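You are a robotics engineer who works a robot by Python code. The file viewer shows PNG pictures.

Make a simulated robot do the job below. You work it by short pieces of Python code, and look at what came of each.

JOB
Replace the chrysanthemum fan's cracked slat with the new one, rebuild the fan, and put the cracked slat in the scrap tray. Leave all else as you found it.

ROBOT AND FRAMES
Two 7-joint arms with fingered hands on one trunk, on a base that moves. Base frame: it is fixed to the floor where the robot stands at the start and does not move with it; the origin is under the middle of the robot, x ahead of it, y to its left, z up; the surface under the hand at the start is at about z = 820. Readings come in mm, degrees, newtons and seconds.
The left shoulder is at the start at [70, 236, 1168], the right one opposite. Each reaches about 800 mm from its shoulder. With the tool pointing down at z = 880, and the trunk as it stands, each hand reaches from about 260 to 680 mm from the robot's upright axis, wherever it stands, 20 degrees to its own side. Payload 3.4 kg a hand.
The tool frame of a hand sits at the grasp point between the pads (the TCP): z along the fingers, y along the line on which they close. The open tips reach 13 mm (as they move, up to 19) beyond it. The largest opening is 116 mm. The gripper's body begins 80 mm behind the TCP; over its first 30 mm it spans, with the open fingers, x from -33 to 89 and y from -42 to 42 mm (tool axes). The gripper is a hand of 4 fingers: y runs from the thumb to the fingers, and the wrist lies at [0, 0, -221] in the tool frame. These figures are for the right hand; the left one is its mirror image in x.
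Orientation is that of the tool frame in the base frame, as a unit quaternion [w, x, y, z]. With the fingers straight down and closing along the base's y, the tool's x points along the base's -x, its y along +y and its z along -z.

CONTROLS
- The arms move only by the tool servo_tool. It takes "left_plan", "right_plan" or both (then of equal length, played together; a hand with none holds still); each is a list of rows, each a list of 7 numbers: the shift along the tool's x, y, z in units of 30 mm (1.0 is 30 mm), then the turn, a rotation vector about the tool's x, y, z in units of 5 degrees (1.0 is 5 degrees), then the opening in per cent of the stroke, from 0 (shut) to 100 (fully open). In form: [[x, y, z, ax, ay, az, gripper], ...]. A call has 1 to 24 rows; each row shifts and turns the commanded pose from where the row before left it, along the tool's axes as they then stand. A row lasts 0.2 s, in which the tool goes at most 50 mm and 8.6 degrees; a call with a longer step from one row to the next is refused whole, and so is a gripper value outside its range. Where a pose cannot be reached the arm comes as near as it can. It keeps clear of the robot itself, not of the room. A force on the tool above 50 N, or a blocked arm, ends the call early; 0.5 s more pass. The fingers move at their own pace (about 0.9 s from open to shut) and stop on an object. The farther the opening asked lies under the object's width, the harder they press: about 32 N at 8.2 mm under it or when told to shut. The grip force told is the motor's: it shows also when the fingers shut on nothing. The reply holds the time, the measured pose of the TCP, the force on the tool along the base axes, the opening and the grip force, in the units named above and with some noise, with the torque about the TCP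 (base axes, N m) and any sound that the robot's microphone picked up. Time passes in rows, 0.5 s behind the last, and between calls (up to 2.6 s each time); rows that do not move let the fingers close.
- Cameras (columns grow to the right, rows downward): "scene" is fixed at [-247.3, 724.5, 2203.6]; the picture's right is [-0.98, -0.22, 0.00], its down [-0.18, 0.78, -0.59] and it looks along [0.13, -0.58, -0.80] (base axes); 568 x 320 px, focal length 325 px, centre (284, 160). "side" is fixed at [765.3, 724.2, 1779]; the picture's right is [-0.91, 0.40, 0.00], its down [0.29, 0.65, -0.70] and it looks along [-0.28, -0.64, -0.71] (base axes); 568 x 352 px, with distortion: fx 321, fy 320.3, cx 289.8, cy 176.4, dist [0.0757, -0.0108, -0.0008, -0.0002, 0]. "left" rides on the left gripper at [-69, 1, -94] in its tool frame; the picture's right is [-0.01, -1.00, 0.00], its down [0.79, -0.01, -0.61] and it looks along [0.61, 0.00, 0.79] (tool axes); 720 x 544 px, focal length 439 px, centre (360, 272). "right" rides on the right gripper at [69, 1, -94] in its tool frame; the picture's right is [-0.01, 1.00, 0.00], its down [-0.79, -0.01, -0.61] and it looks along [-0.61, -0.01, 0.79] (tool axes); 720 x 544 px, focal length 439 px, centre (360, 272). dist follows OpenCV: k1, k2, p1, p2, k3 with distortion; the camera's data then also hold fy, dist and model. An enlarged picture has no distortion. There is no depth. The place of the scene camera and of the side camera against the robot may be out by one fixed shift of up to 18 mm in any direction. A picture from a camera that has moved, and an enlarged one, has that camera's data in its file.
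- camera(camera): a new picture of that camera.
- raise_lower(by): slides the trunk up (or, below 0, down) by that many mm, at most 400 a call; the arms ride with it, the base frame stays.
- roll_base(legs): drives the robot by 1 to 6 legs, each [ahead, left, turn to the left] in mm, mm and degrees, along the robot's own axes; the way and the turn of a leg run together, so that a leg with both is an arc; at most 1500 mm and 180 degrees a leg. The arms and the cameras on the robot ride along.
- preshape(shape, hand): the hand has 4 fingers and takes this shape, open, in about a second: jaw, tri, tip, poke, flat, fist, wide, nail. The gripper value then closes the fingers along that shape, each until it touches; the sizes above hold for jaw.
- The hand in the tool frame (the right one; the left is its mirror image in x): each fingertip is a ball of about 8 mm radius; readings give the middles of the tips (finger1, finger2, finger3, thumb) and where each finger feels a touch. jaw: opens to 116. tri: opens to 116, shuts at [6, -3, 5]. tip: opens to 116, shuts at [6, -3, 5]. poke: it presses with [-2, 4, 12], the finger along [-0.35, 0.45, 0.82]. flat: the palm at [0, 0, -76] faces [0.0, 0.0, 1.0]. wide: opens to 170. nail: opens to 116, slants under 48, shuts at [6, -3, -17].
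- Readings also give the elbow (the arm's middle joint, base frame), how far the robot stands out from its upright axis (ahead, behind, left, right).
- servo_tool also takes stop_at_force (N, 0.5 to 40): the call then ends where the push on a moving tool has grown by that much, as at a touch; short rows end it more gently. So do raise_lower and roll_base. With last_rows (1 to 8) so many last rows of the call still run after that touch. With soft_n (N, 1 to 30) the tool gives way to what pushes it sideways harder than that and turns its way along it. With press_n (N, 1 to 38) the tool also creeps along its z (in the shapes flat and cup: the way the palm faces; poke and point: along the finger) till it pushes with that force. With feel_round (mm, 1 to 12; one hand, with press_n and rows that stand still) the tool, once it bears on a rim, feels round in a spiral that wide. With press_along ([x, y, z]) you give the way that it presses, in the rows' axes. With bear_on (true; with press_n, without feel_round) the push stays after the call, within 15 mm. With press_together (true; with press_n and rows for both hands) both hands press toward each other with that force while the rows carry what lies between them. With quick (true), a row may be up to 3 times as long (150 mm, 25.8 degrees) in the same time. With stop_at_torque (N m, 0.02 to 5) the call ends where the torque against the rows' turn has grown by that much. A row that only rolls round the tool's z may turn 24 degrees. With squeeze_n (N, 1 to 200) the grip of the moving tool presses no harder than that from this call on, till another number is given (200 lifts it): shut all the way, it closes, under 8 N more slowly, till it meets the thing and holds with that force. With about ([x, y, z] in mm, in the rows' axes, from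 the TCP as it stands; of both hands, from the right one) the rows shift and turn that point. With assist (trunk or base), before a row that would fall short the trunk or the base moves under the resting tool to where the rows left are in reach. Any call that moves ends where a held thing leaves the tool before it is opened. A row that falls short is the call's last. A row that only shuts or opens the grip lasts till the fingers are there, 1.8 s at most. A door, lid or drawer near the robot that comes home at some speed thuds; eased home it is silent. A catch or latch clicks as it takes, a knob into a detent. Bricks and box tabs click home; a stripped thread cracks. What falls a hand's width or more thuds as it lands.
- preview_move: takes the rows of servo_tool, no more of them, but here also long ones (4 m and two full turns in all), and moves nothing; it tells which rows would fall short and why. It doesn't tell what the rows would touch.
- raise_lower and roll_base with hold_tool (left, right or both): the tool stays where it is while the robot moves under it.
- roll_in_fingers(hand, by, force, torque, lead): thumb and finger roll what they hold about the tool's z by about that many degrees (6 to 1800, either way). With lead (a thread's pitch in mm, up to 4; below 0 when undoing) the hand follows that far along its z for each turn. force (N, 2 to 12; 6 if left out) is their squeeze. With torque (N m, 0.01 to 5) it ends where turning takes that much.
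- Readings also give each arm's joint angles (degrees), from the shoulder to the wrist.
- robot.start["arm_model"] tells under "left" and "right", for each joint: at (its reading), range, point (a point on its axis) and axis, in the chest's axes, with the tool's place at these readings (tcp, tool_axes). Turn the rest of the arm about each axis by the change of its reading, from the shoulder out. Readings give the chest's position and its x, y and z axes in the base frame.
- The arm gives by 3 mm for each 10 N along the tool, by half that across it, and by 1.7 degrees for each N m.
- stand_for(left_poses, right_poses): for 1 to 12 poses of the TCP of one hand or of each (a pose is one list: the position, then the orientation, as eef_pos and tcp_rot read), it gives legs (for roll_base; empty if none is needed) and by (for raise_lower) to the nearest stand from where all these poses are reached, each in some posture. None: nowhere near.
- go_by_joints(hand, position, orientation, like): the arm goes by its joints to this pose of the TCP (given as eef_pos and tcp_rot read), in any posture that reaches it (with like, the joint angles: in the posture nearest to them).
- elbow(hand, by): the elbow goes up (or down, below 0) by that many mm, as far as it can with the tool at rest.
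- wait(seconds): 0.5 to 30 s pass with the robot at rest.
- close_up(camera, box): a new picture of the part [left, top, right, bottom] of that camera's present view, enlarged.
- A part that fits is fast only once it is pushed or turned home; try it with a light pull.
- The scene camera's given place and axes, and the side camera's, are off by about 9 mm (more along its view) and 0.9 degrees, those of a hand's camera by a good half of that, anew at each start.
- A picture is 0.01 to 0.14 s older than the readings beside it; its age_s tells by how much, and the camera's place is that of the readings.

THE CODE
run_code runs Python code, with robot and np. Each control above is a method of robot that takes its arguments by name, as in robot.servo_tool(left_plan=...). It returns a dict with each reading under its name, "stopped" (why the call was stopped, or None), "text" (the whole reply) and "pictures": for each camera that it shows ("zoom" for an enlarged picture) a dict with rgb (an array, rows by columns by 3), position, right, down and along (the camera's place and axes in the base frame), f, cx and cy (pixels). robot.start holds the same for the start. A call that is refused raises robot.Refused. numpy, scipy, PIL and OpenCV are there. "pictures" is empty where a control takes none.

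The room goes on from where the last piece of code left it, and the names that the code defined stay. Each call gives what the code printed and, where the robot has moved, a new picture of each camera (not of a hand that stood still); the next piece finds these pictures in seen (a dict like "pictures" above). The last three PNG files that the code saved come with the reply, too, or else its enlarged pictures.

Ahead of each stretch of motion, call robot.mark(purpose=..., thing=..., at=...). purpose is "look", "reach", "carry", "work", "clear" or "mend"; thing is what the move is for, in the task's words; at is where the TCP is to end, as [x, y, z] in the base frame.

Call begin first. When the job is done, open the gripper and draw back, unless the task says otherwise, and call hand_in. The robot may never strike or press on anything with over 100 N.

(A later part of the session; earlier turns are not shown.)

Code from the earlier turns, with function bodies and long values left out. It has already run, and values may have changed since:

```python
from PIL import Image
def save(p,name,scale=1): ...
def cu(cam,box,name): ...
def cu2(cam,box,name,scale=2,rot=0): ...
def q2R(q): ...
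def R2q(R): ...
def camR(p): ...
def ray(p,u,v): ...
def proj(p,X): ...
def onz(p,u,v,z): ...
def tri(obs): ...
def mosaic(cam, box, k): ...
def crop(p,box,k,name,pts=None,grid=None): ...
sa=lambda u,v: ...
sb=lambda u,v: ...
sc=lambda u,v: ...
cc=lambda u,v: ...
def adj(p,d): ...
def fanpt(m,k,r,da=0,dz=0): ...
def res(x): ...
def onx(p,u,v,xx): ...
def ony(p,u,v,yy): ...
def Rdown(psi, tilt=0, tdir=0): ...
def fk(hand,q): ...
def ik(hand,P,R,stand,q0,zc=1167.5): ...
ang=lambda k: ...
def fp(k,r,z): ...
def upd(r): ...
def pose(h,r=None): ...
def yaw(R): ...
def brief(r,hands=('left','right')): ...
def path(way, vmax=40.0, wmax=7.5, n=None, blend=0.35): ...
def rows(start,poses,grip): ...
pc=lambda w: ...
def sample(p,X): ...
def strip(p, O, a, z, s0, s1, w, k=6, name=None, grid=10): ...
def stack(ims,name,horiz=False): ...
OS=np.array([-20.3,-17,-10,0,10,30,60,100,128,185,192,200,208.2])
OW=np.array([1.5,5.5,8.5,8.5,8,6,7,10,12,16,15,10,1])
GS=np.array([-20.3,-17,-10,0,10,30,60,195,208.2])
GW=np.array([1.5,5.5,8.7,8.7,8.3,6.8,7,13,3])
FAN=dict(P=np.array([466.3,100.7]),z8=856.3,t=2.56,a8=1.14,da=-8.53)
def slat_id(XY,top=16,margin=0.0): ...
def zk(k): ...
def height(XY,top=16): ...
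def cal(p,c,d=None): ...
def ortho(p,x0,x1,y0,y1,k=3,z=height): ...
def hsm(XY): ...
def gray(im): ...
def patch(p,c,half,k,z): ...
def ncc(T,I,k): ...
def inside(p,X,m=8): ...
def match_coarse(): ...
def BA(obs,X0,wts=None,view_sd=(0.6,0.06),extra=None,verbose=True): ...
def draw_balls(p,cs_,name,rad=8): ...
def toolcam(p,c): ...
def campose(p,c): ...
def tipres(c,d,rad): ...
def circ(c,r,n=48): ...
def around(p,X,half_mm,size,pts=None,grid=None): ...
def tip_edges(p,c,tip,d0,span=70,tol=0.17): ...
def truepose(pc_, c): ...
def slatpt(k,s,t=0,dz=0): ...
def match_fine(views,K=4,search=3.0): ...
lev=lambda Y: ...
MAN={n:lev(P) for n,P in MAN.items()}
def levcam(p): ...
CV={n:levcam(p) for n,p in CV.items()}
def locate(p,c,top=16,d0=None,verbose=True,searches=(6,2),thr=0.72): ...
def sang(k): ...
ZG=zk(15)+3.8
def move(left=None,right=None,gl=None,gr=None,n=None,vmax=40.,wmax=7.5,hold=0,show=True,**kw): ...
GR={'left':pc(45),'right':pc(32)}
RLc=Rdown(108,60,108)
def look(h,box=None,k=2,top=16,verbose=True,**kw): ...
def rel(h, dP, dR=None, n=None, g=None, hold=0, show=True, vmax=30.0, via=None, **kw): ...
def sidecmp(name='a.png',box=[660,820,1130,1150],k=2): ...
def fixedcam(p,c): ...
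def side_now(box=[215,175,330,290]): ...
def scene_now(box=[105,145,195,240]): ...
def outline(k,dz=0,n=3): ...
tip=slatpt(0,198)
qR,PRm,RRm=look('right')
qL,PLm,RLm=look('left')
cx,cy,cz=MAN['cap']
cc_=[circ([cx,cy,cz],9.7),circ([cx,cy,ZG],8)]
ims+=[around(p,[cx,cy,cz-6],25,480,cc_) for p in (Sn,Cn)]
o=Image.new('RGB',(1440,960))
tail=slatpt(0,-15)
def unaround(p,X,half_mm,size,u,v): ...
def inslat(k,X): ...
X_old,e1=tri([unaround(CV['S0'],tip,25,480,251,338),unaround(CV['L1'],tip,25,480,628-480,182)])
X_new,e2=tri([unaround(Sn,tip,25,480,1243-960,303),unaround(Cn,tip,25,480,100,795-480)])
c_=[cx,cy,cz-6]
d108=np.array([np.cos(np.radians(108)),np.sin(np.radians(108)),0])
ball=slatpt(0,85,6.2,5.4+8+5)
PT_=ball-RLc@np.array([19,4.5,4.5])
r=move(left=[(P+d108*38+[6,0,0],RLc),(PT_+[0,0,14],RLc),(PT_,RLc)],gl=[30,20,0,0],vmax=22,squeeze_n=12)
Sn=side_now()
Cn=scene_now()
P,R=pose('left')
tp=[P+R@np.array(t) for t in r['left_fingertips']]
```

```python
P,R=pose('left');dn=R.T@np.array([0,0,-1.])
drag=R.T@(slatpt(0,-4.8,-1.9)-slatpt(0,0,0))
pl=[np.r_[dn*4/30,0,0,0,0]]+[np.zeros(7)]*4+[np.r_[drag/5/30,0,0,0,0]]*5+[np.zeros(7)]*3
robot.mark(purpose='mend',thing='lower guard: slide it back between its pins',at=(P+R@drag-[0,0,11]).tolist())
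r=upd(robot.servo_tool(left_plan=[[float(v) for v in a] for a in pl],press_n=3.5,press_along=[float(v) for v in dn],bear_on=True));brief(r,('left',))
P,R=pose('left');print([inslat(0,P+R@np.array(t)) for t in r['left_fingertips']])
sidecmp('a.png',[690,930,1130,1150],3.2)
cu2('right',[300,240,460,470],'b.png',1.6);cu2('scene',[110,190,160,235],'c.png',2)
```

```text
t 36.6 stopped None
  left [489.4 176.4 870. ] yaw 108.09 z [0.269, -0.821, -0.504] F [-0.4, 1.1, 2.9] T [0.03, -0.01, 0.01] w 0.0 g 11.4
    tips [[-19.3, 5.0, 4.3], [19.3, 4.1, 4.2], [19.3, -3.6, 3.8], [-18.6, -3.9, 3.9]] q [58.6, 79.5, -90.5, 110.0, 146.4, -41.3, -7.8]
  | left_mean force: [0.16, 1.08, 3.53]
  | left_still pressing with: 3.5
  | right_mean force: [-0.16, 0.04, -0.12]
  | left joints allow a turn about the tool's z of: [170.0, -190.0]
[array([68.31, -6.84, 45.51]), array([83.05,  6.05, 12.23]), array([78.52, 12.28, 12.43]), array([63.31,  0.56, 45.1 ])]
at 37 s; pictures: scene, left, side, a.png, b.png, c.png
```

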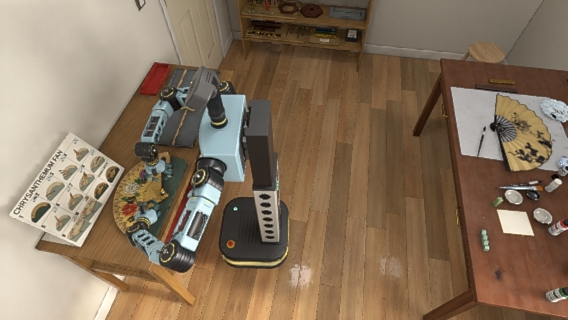

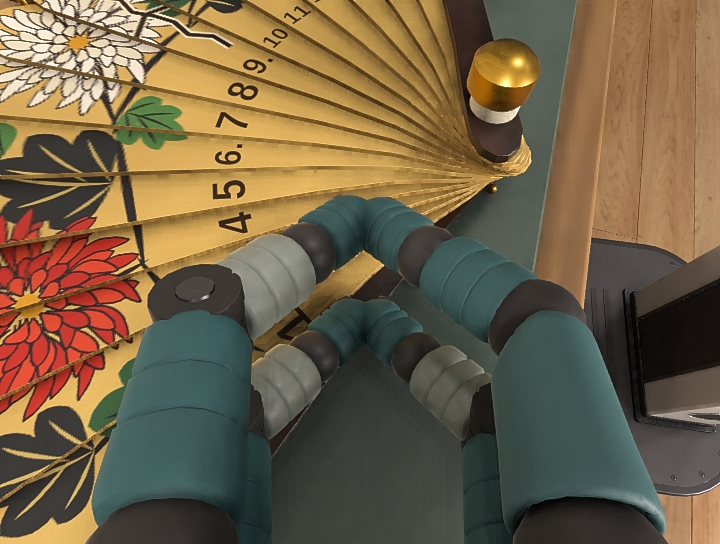

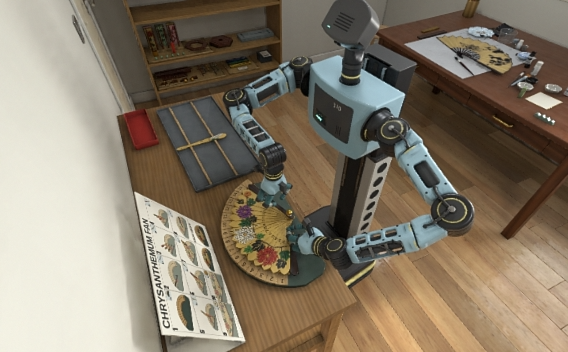

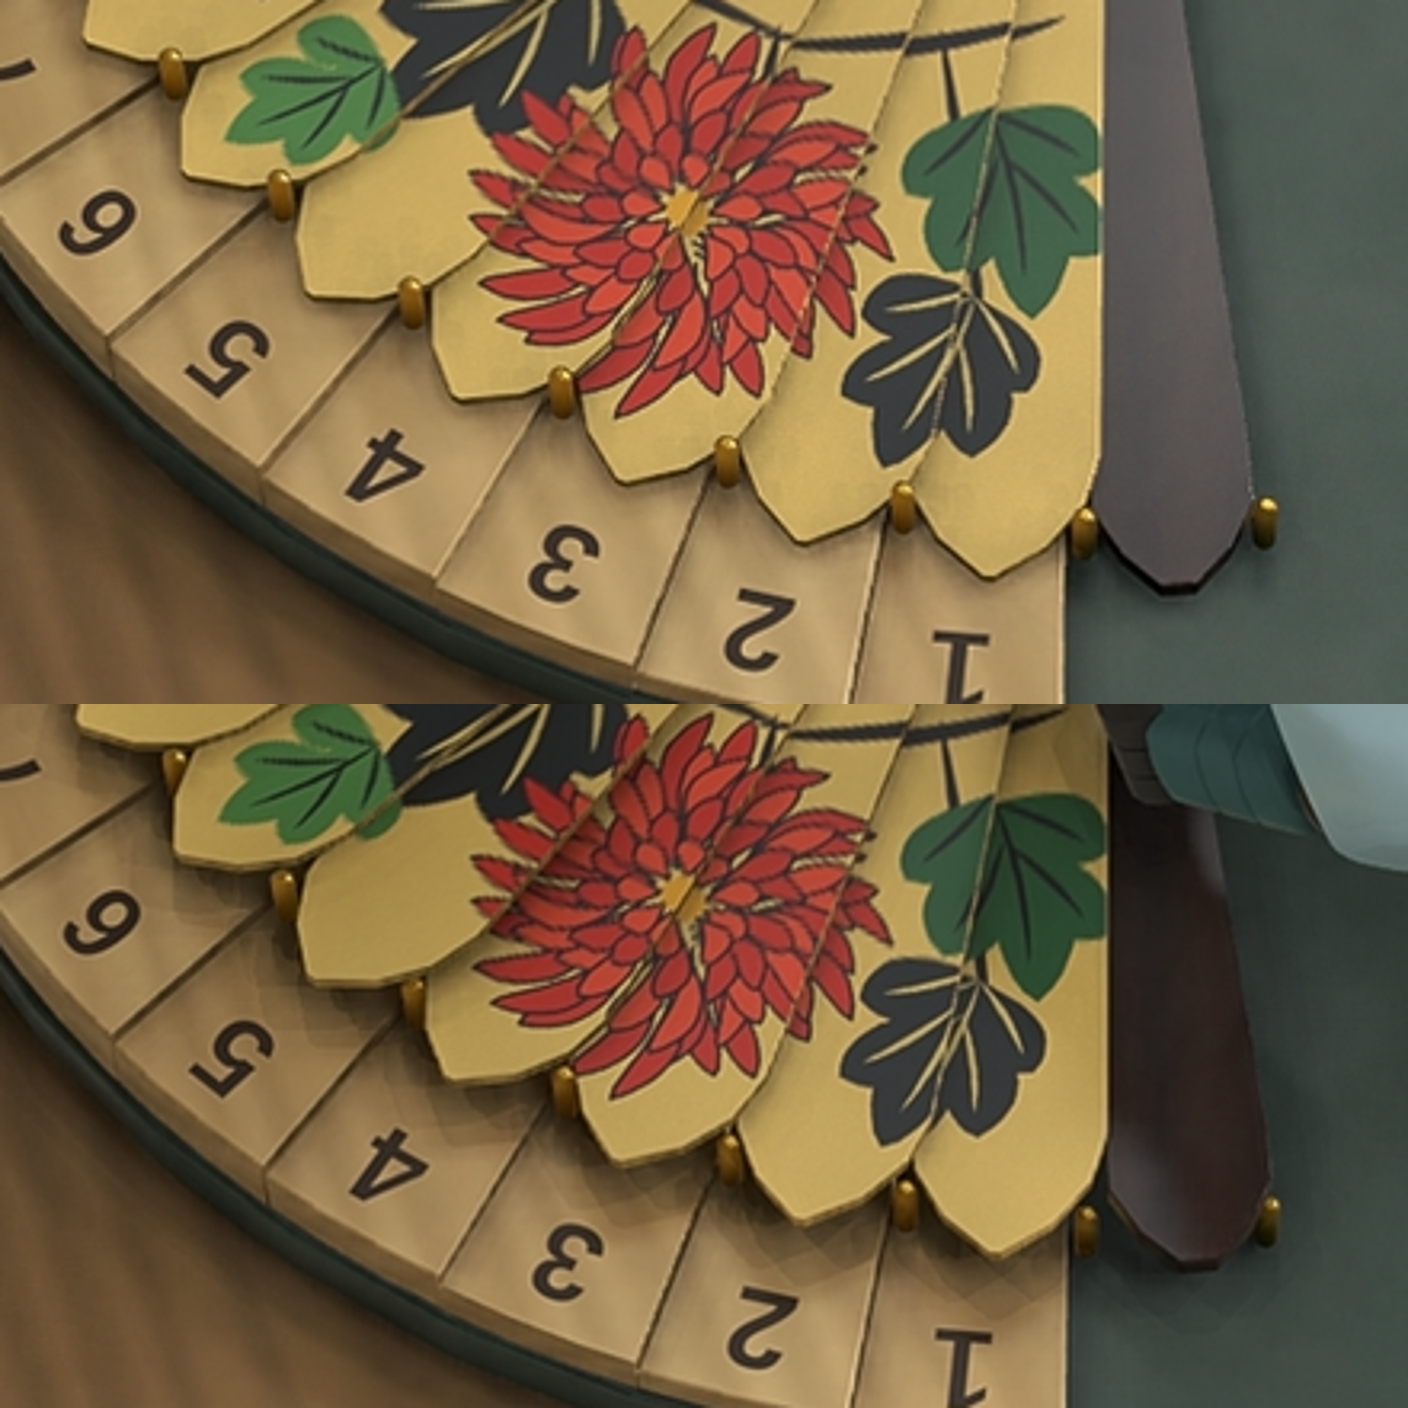

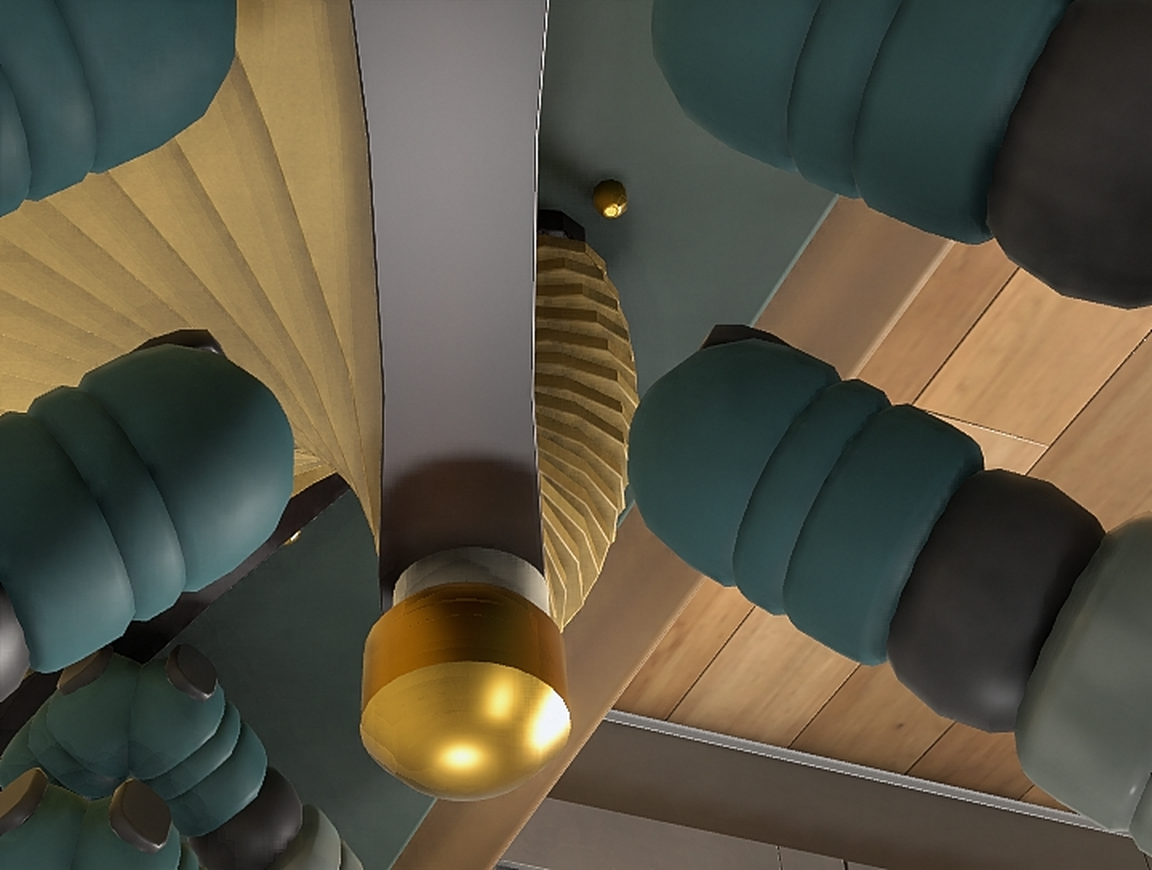

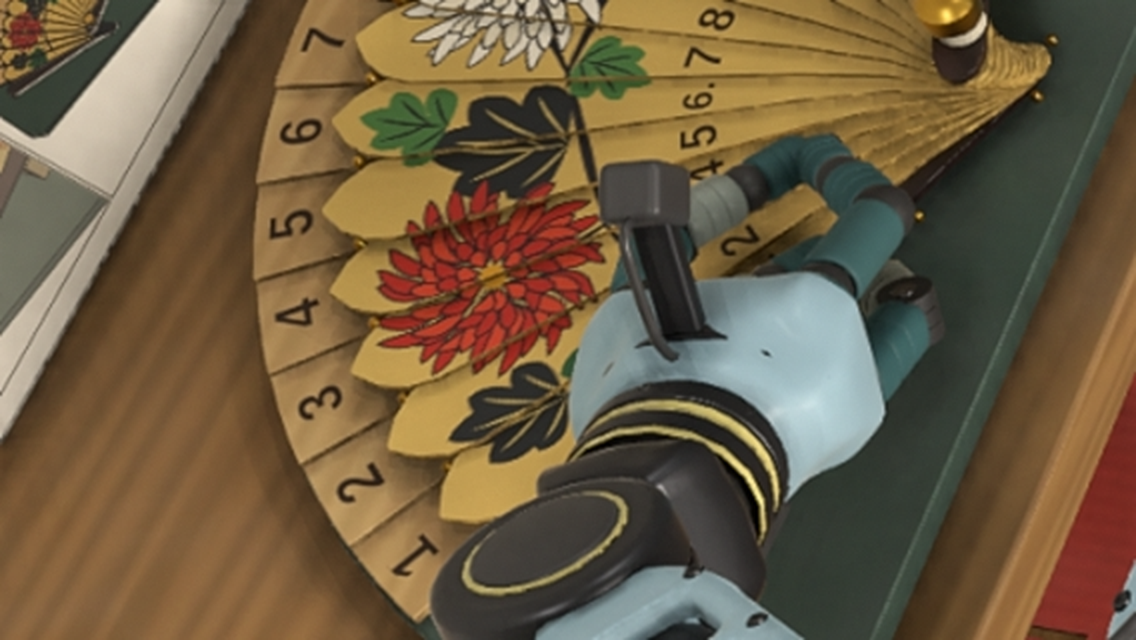

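```python
P,R=pose('left');dn=R.T@np.array([0,0,-1.])
drag=R.T@(slatpt(0,-4.5,-2.6)-slatpt(0,0,0))
pl=[np.r_[drag/5/30,0,0,0,0]]*5+[np.zeros(7)]*3
r=upd(robot.servo_tool(left_plan=[[float(v) for v in a] for a in pl],press_n=4,press_along=[float(v) for v in dn],bear_on=True));brief(r,('left',))
P,R=pose('left');print([inslat(0,P+R@np.array(t)) for t in r['left_fingertips']])
sidecmp('a.png',[690,930,1130,1150],3.2)
cu2('right',[300,240,460,470],'b.png',1.6)
```

```text
t 38.6 stopped None
  left [489.7 169.6 869.3] yaw 107.93 z [0.271, -0.82, -0.504] F [0.5, 2.0, 4.6] T [0.06, 0.0, -0.01] w 0.0 g 12.1
    tips [[-19.3, 5.0, 4.3], [19.3, 4.1, 4.2], [19.3, -3.6, 3.8], [-18.6, -3.9, 3.9]] q [58.6, 79.0, -90.5, 110.4, 145.9, -40.4, -7.1]
  | left_mean force: [0.3, 1.05, 3.68]
  | left_still pressing with: 4
  | right_mean force: [-0.26, 0.18, -0.08]
  | left joints allow a turn about the tool's z of: [170.0, -190.0]
[array([62.04, -9.47, 44.82]), array([76.8 ,  3.36, 11.54]), array([72.26,  9.59, 11.72]), array([57.03, -2.08, 44.4 ])]
at 39 s; pictures: scene, left, side, a.png, b.png
```

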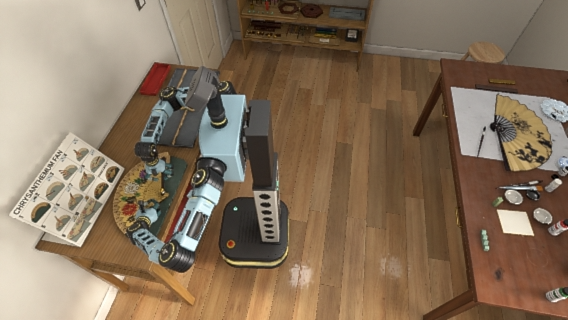

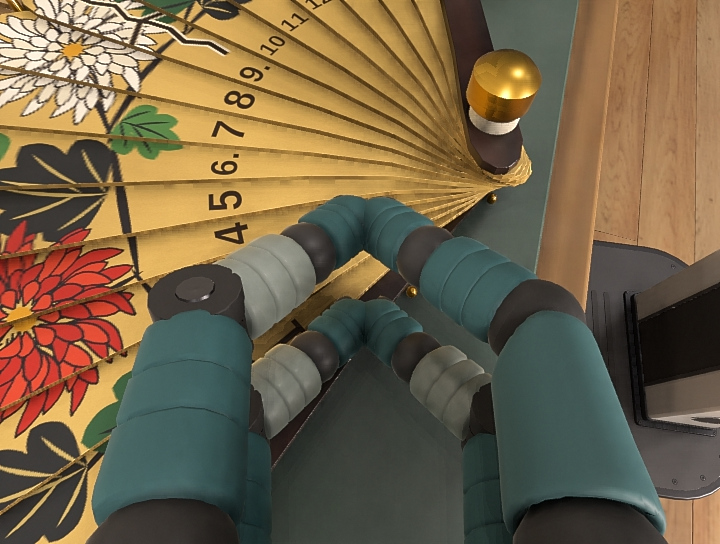

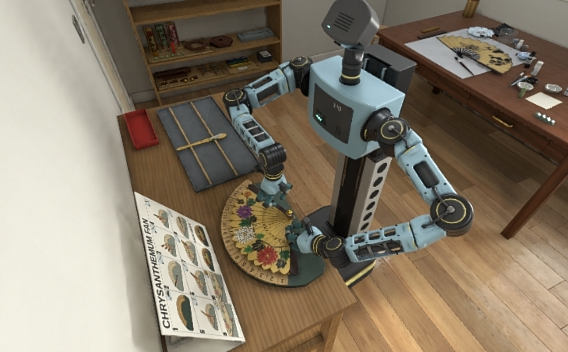

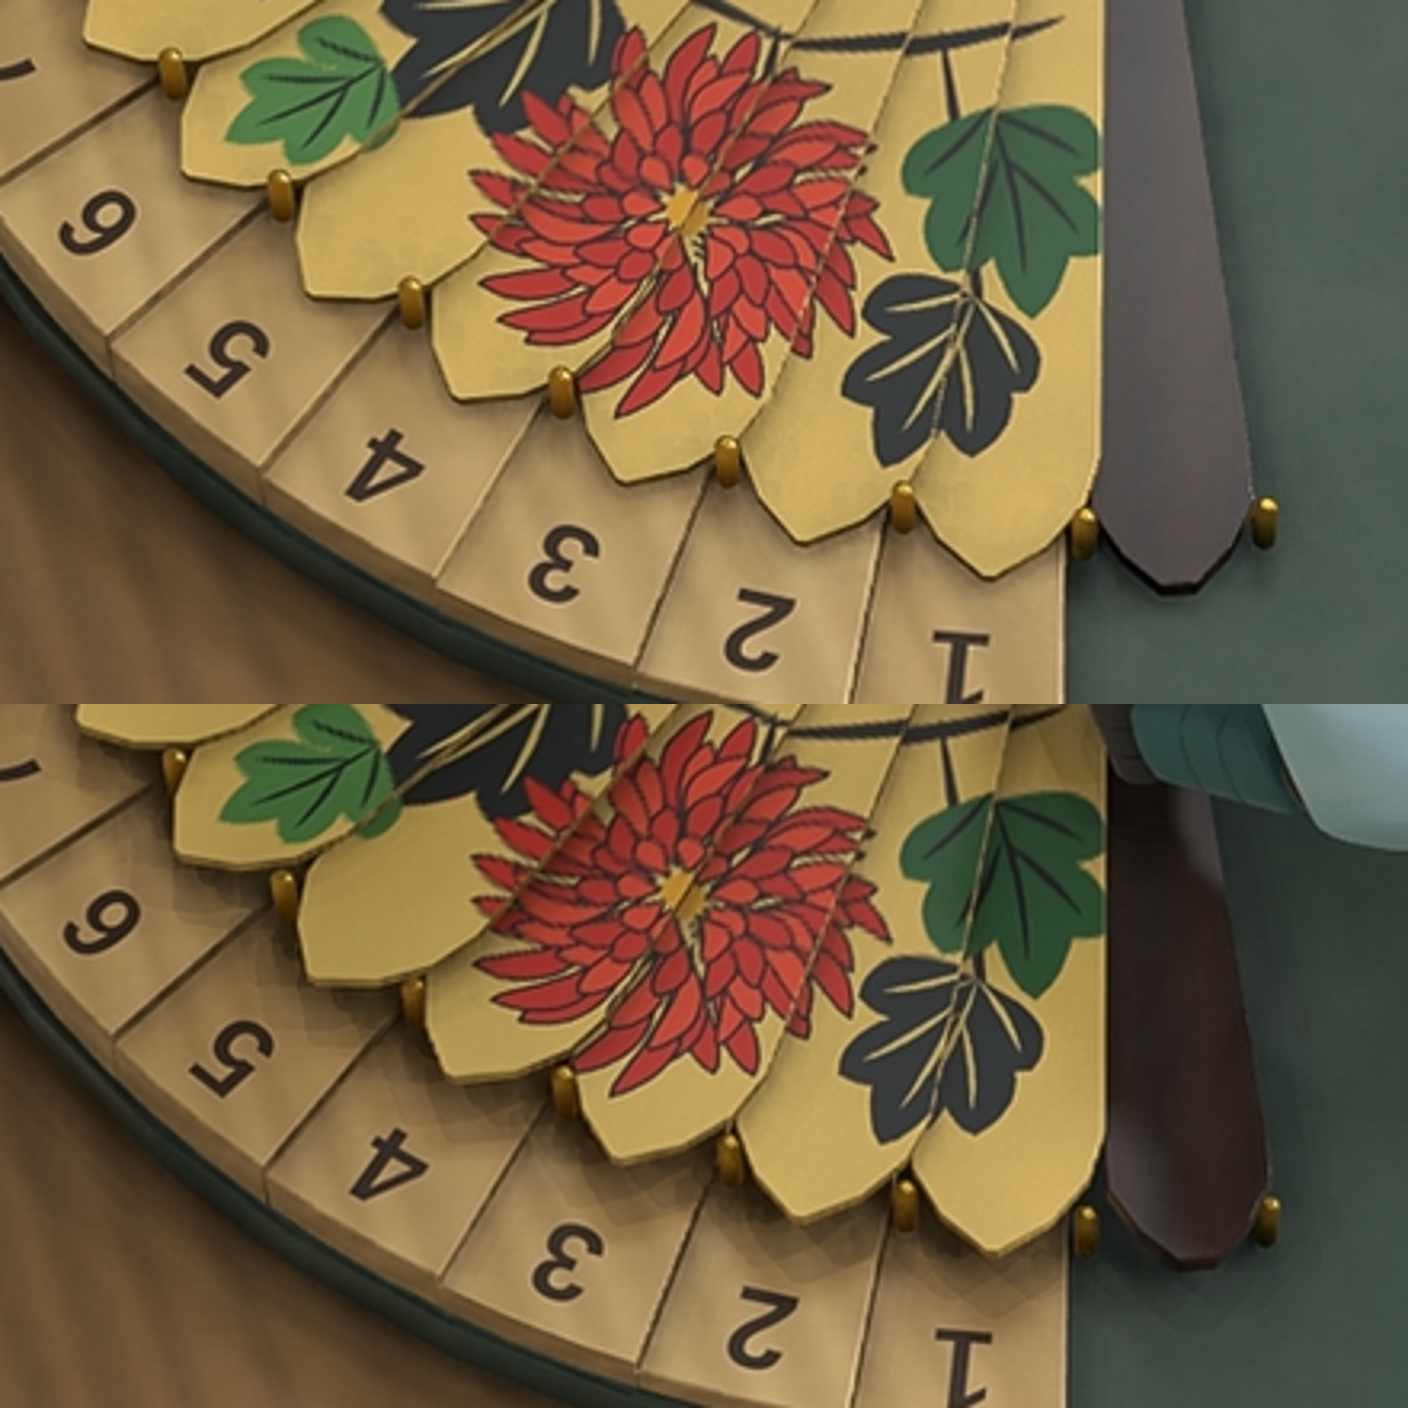

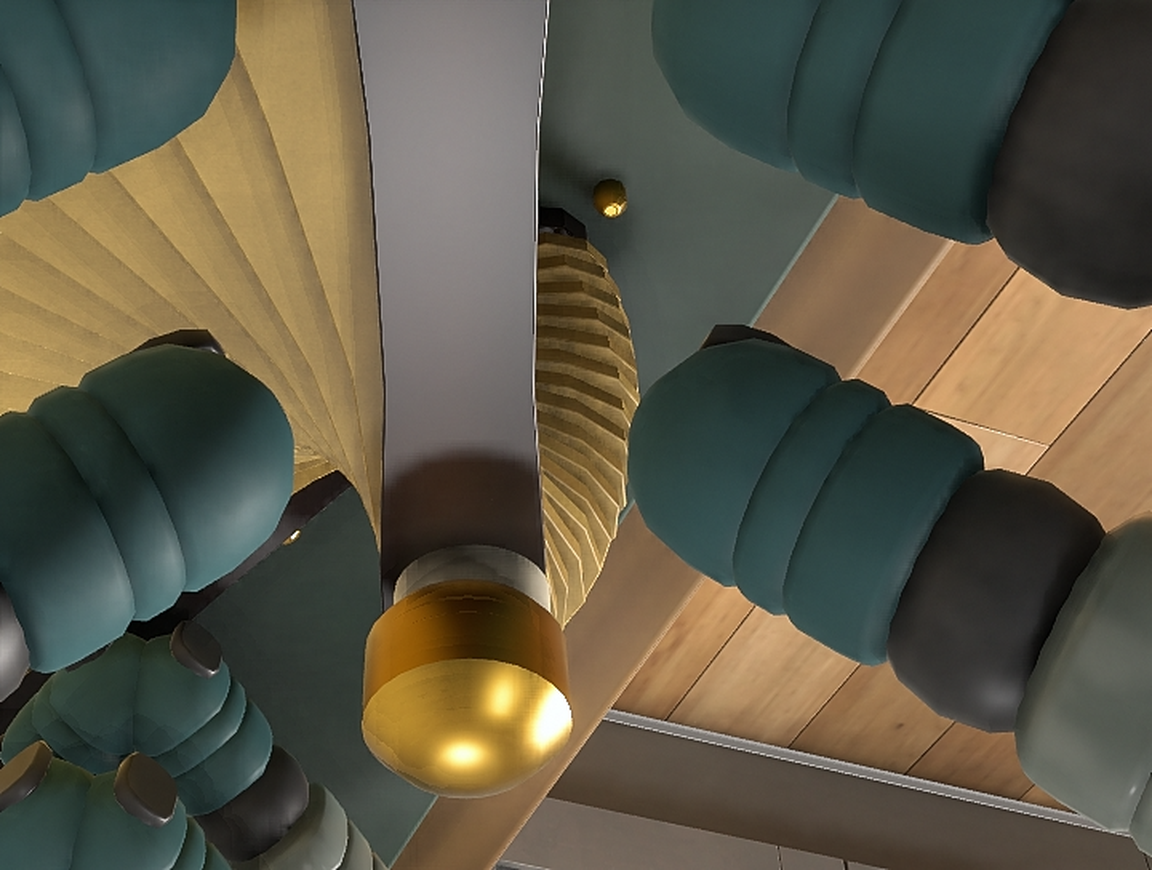

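```python
D=lambda a:np.array([np.cos(np.radians(a)),np.sin(np.radians(a)),0.])
Cnow=np.r_[FAN['P']+[1.6,0.0],892.3]
RRc=Rdown(305);Fs=Cnow+17.75*D(50)+3.5*D(65)
PRs=Fs-RRc@np.array([-19,-25,-17.6]);print(PRs)
P,R=pose('right')
robot.mark(purpose='mend',thing='post of the fan: nudge it back into its seat',at=PRs.tolist())
r=move(right=[(P*0.6+PRs*0.4+[0,0,20],Rdown(298)),(PRs+[0,0,24],RRc),(PRs,RRc)],gr=[pc(30),pc(34),pc(34)],vmax=20,squeeze_n=200)
P,R=pose('right');tp=[P+R@np.array(t) for t in r['right_fingertips']];print(tp[2]-Fs)
cu2('right',[220,180,520,420],'a.png',1.6);cu2('left',[340,0,660,220],'b.png',1.6)
```

```text
[472.99  90.42 874.7 ]
t 40.2 stopped None
  right [474.1  91.8 875.1] yaw -54.92 z [0.003, 0.001, -1.0] F [-0.7, 0.4, -0.5] T [-0.04, 0.0, 0.02] w 33.1 g 0.1
    tips [[18.7, 24.3, -18.6], [-18.4, 23.6, -16.7], [-19.5, -23.8, -17.5], [19.7, -25.3, -16.1]] q [77.4, -1.2, -91.0, 88.3, -102.9, 88.9, 64.9]
  | left_still pressing with: 4
  | right joints allow a turn about the tool's z of: [110.0, -230.0]
[-0.24  1.1   0.35]
at 40 s; pictures: scene, right, side, a.png, b.png
```

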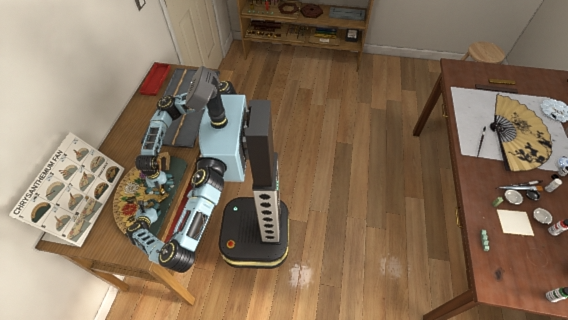

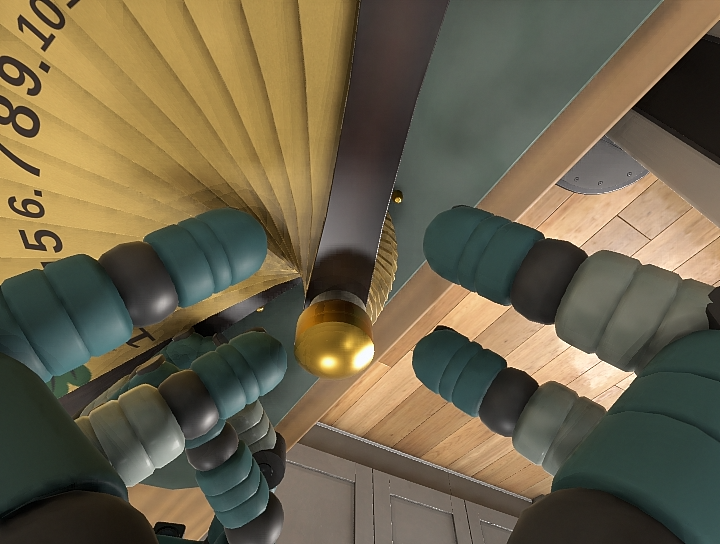

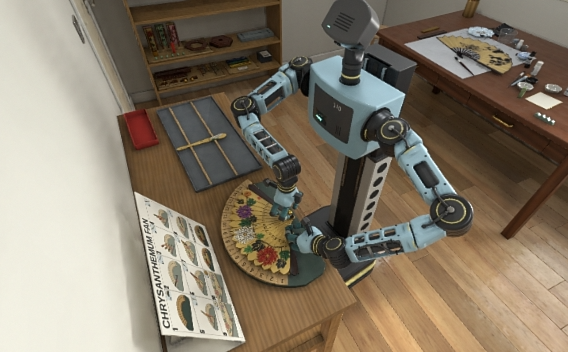

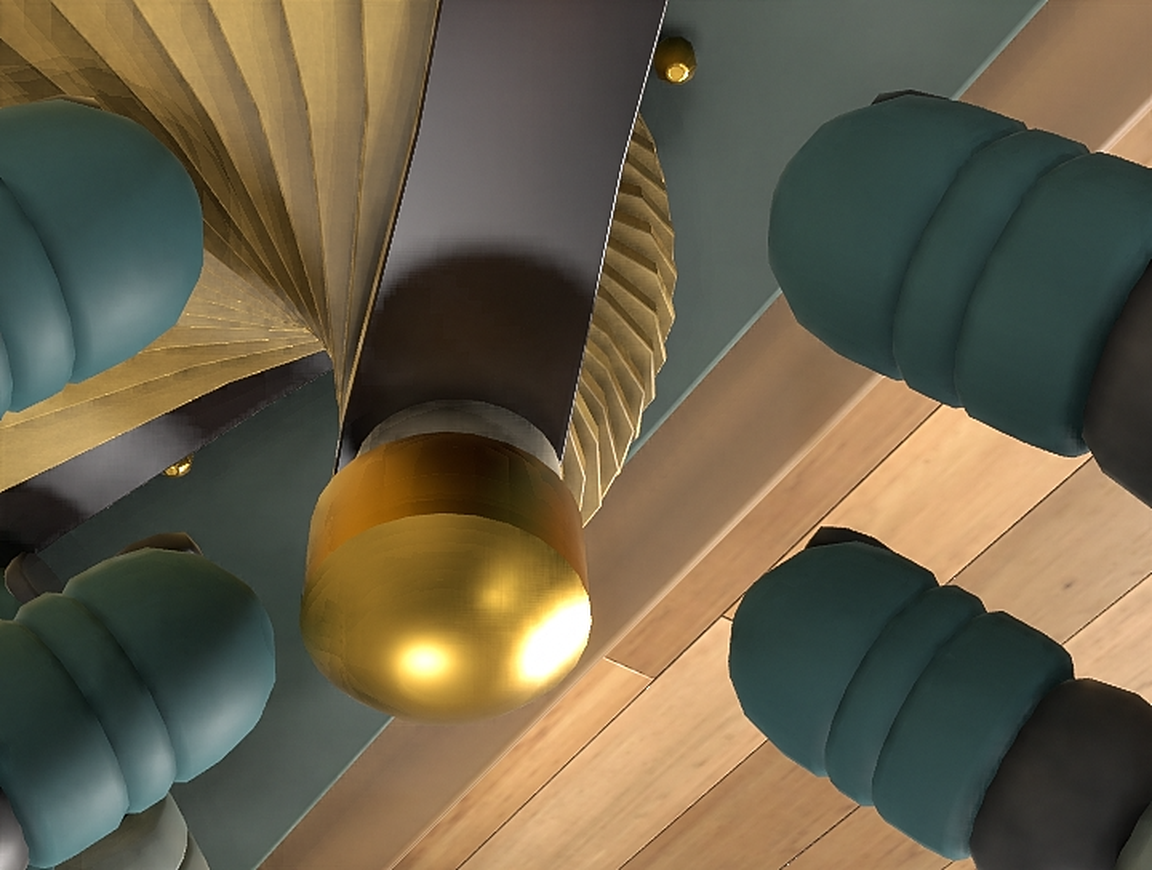

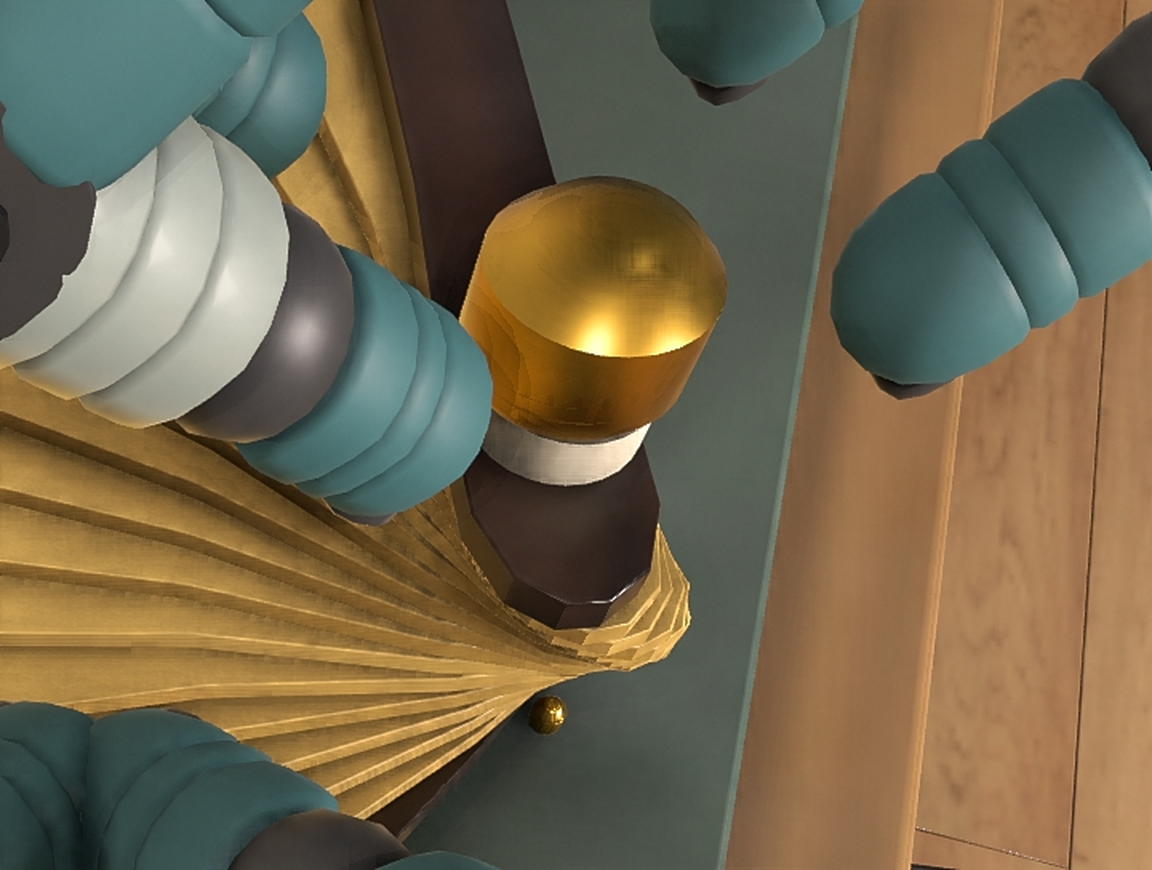

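```python
P,R=pose('right');d=R.T@D(245)
pr=[list(np.r_[d*a/30,0,0,0,GR['right']]) for a in (2,2,1.5,1.5,1)]
r=upd(robot.servo_tool(right_plan=[[float(v) for v in a] for a in pr],stop_at_force=5));brief(r)
sidecmp('a.png',[690,930,1130,1150],3.2)
cu2('right',[220,180,520,420],'b.png',1.3);cu2('left',[340,0,660,220],'c.png',1.3)
```

```text
t 41.6 stopped None
  left [489.8 169.6 869.4] yaw 108.18 z [0.271, -0.821, -0.503] F [-0.3, -0.3, 3.0] T [0.02, -0.05, 0.01] w 0.0 g 12.2
    tips [[-19.3, 5.0, 4.3], [19.3, 4.1, 4.2], [19.3, -3.6, 3.8], [-18.6, -3.9, 3.9]] q [58.6, 79.0, -90.4, 110.4, 145.9, -40.5, -7.1]
  right [470.8  86.1 874.1] yaw -55.03 z [0.004, 0.003, -1.0] F [0.8, 1.7, 0.0] T [0.0, -0.02, 0.0] w 33.4 g 0.0
    tips [[18.7, 24.3, -18.6], [-18.4, 23.6, -16.7], [-19.5, -24.9, -16.6], [19.7, -25.3, -16.1]] q [77.3, 0.2, -91.1, 90.5, -103.0, 88.9, 65.7]
  | left_still pressing with: 4
  | right_touch: [-, -, [-18.5, -18.0, -17.0], -]
  | right joints allow a turn about the tool's z of: [110.0, -230.0]
at 42 s; pictures: scene, right, side, a.png, b.png, c.png
```

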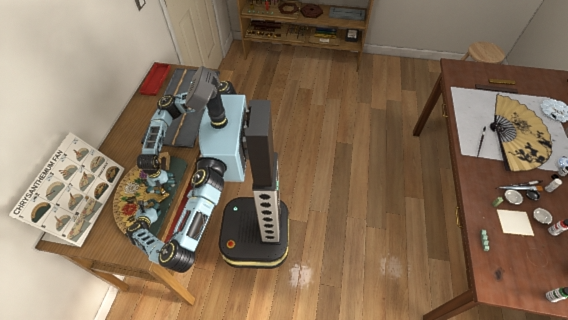

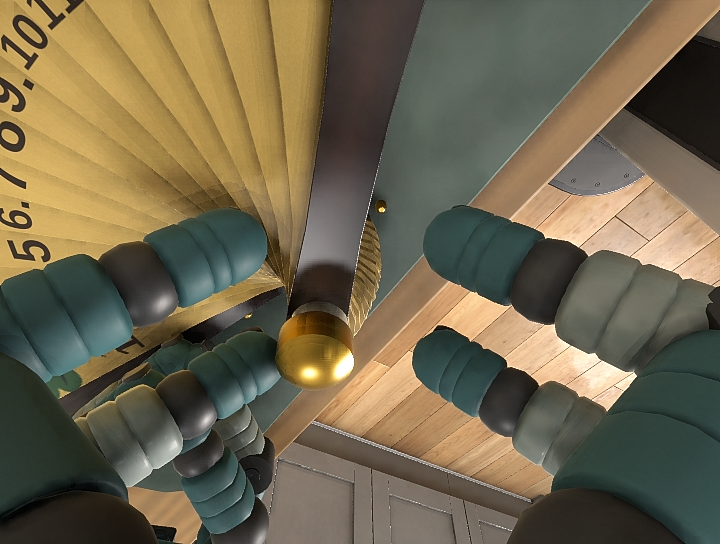

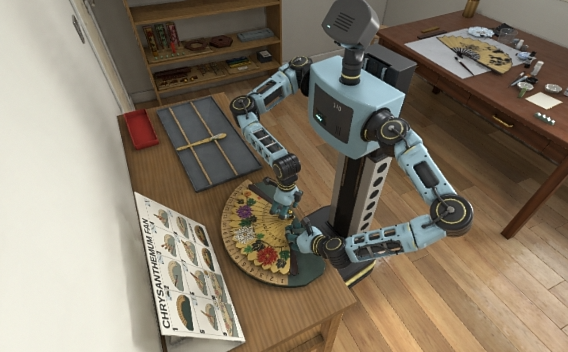

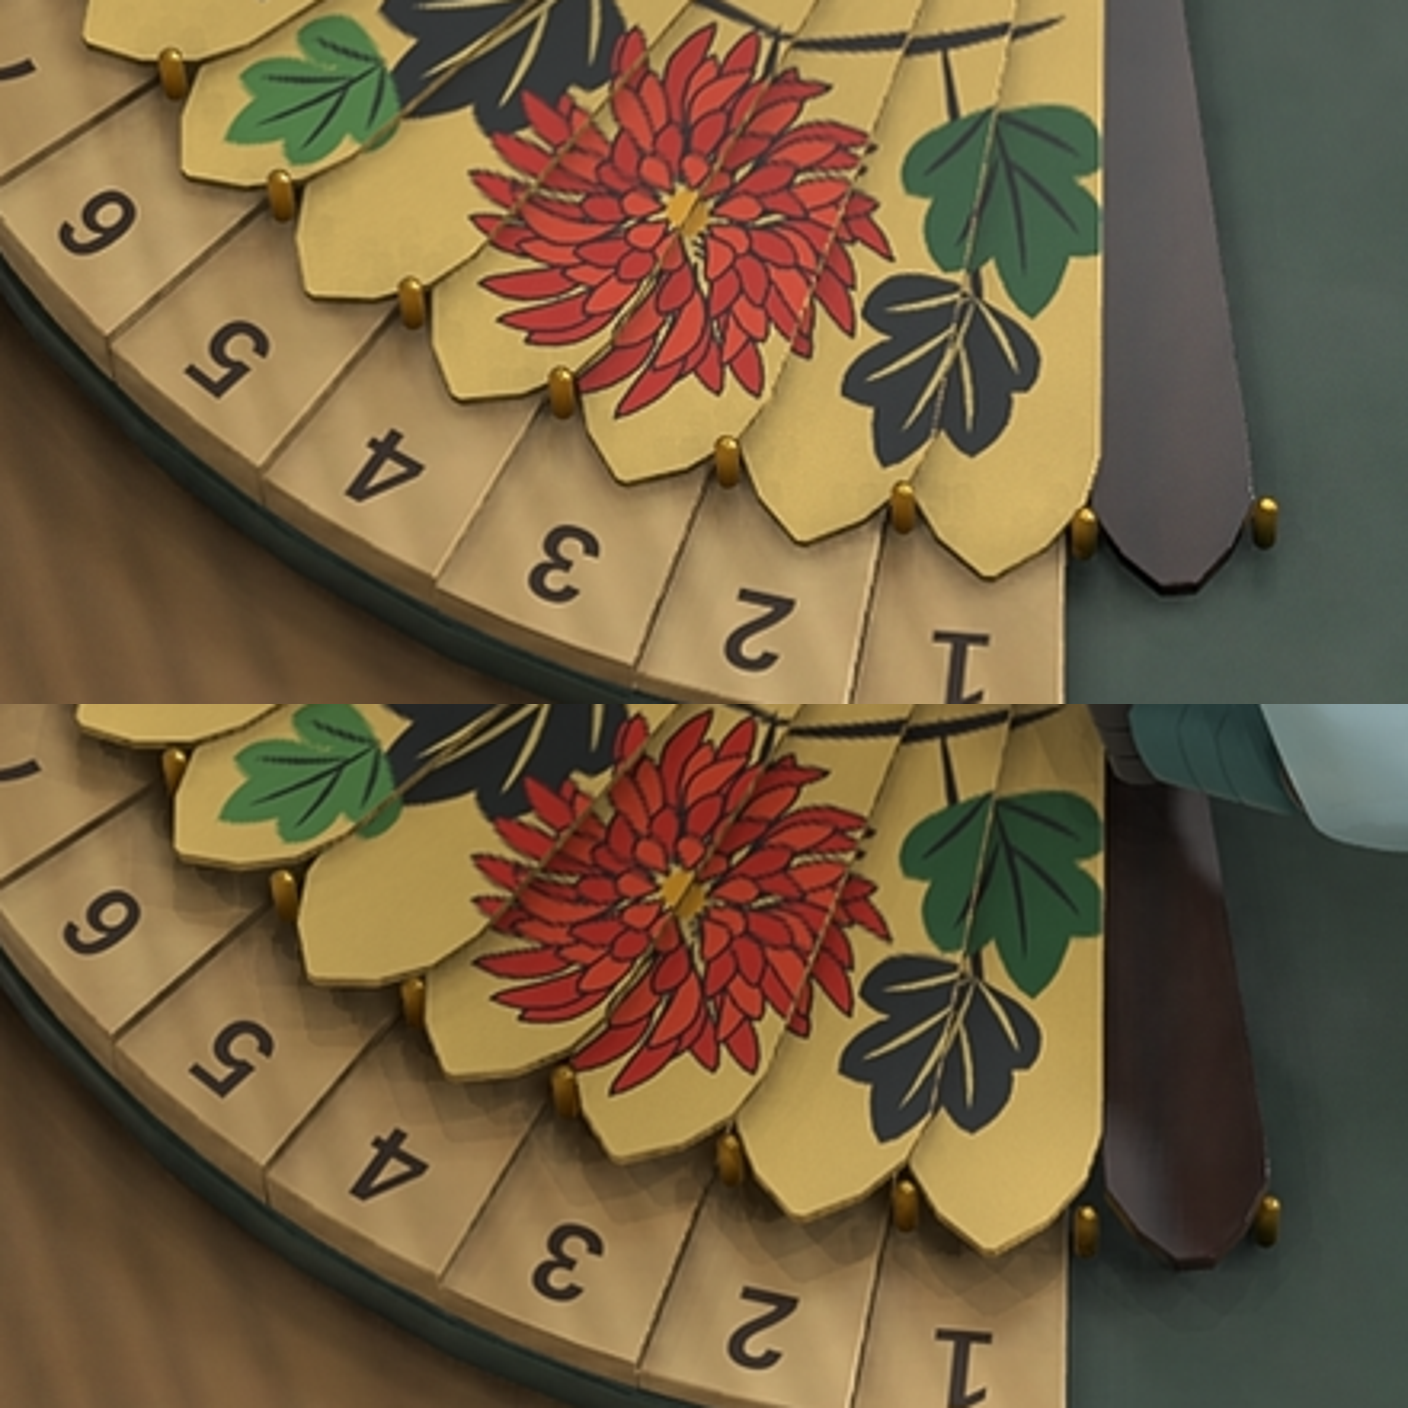

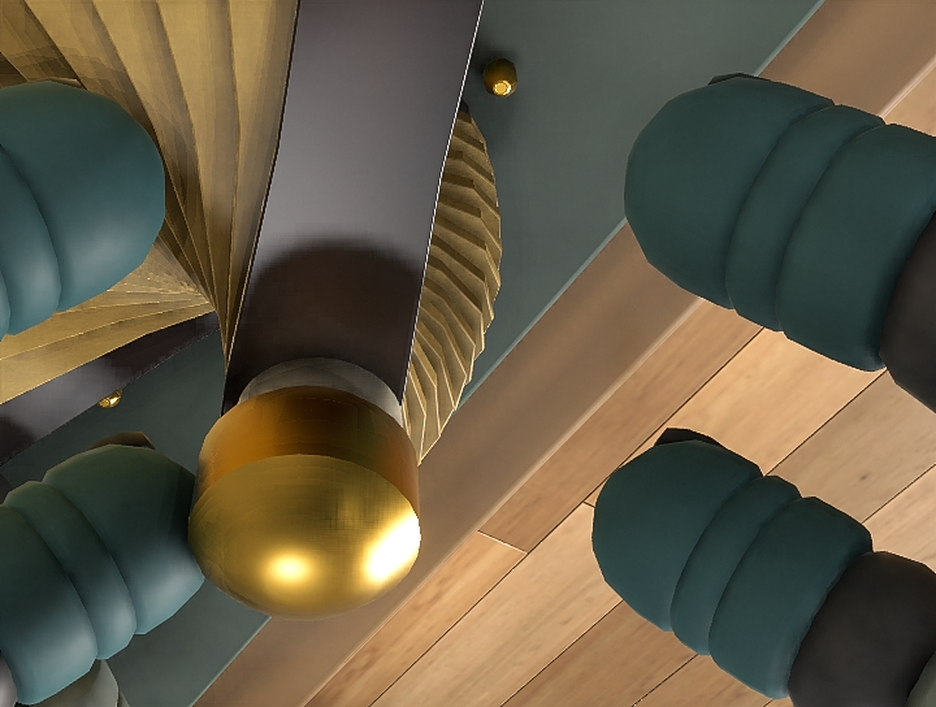

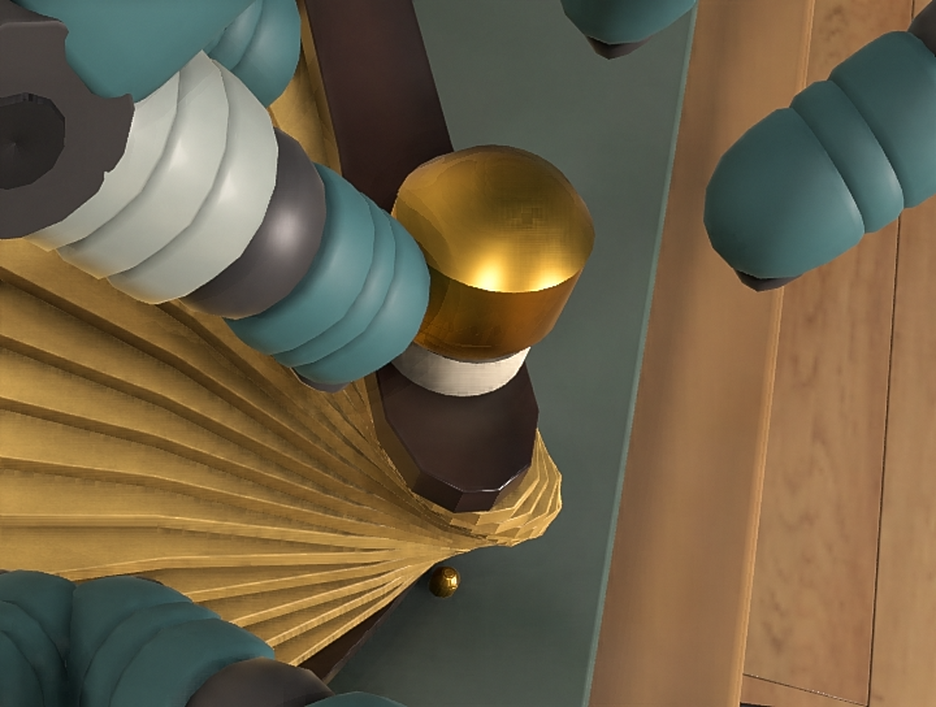

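```python
P,R=pose('right');d=R.T@D(228)
pr=[list(np.r_[d*a/30,0,0,0,GR['right']]) for a in (1,1,1,1)]
r=upd(robot.servo_tool(right_plan=[[float(v) for v in a] for a in pr],stop_at_force=4));brief(r)
sidecmp('a.png',[690,930,1130,1150],3.2)
cu2('right',[220,180,520,420],'b.png',1.3);cu2('left',[340,0,660,220],'c.png',1.3)
```

```text
t 43.0 stopped None
  left [491.7 169.7 866.9] yaw 108.18 z [0.267, -0.822, -0.504] F [-0.2, -0.6, 1.2] T [0.03, 0.01, 0.03] w 0.0 g 12.5
    tips [[-19.3, 5.0, 4.3], [19.3, 4.1, 4.2], [19.3, -3.6, 3.8], [-18.6, -3.9, 3.9]] q [58.4, 78.7, -90.5, 110.2, 145.9, -40.3, -7.3]
  right [467.2  83.3 875.1] yaw -55.03 z [0.001, 0.002, -1.0] F [1.7, 1.5, 0.1] T [-0.02, 0.07, -0.02] w 34.1 g 0.0
    tips [[19.7, 23.6, -17.0], [-18.4, 23.6, -16.7], [-19.1, -25.9, -17.7], [19.7, -25.3, -16.1]] q [77.2, 0.7, -91.2, 91.8, -103.1, 89.0, 66.6]
  | left_still pressing with: 4
  | right_touch: [-, -, [-18.2, -19.7, -17.5], -]
  | right joints allow a turn about the tool's z of: [110.0, -240.0]
at 43 s; pictures: scene, right, side, a.png, b.png, c.png
```

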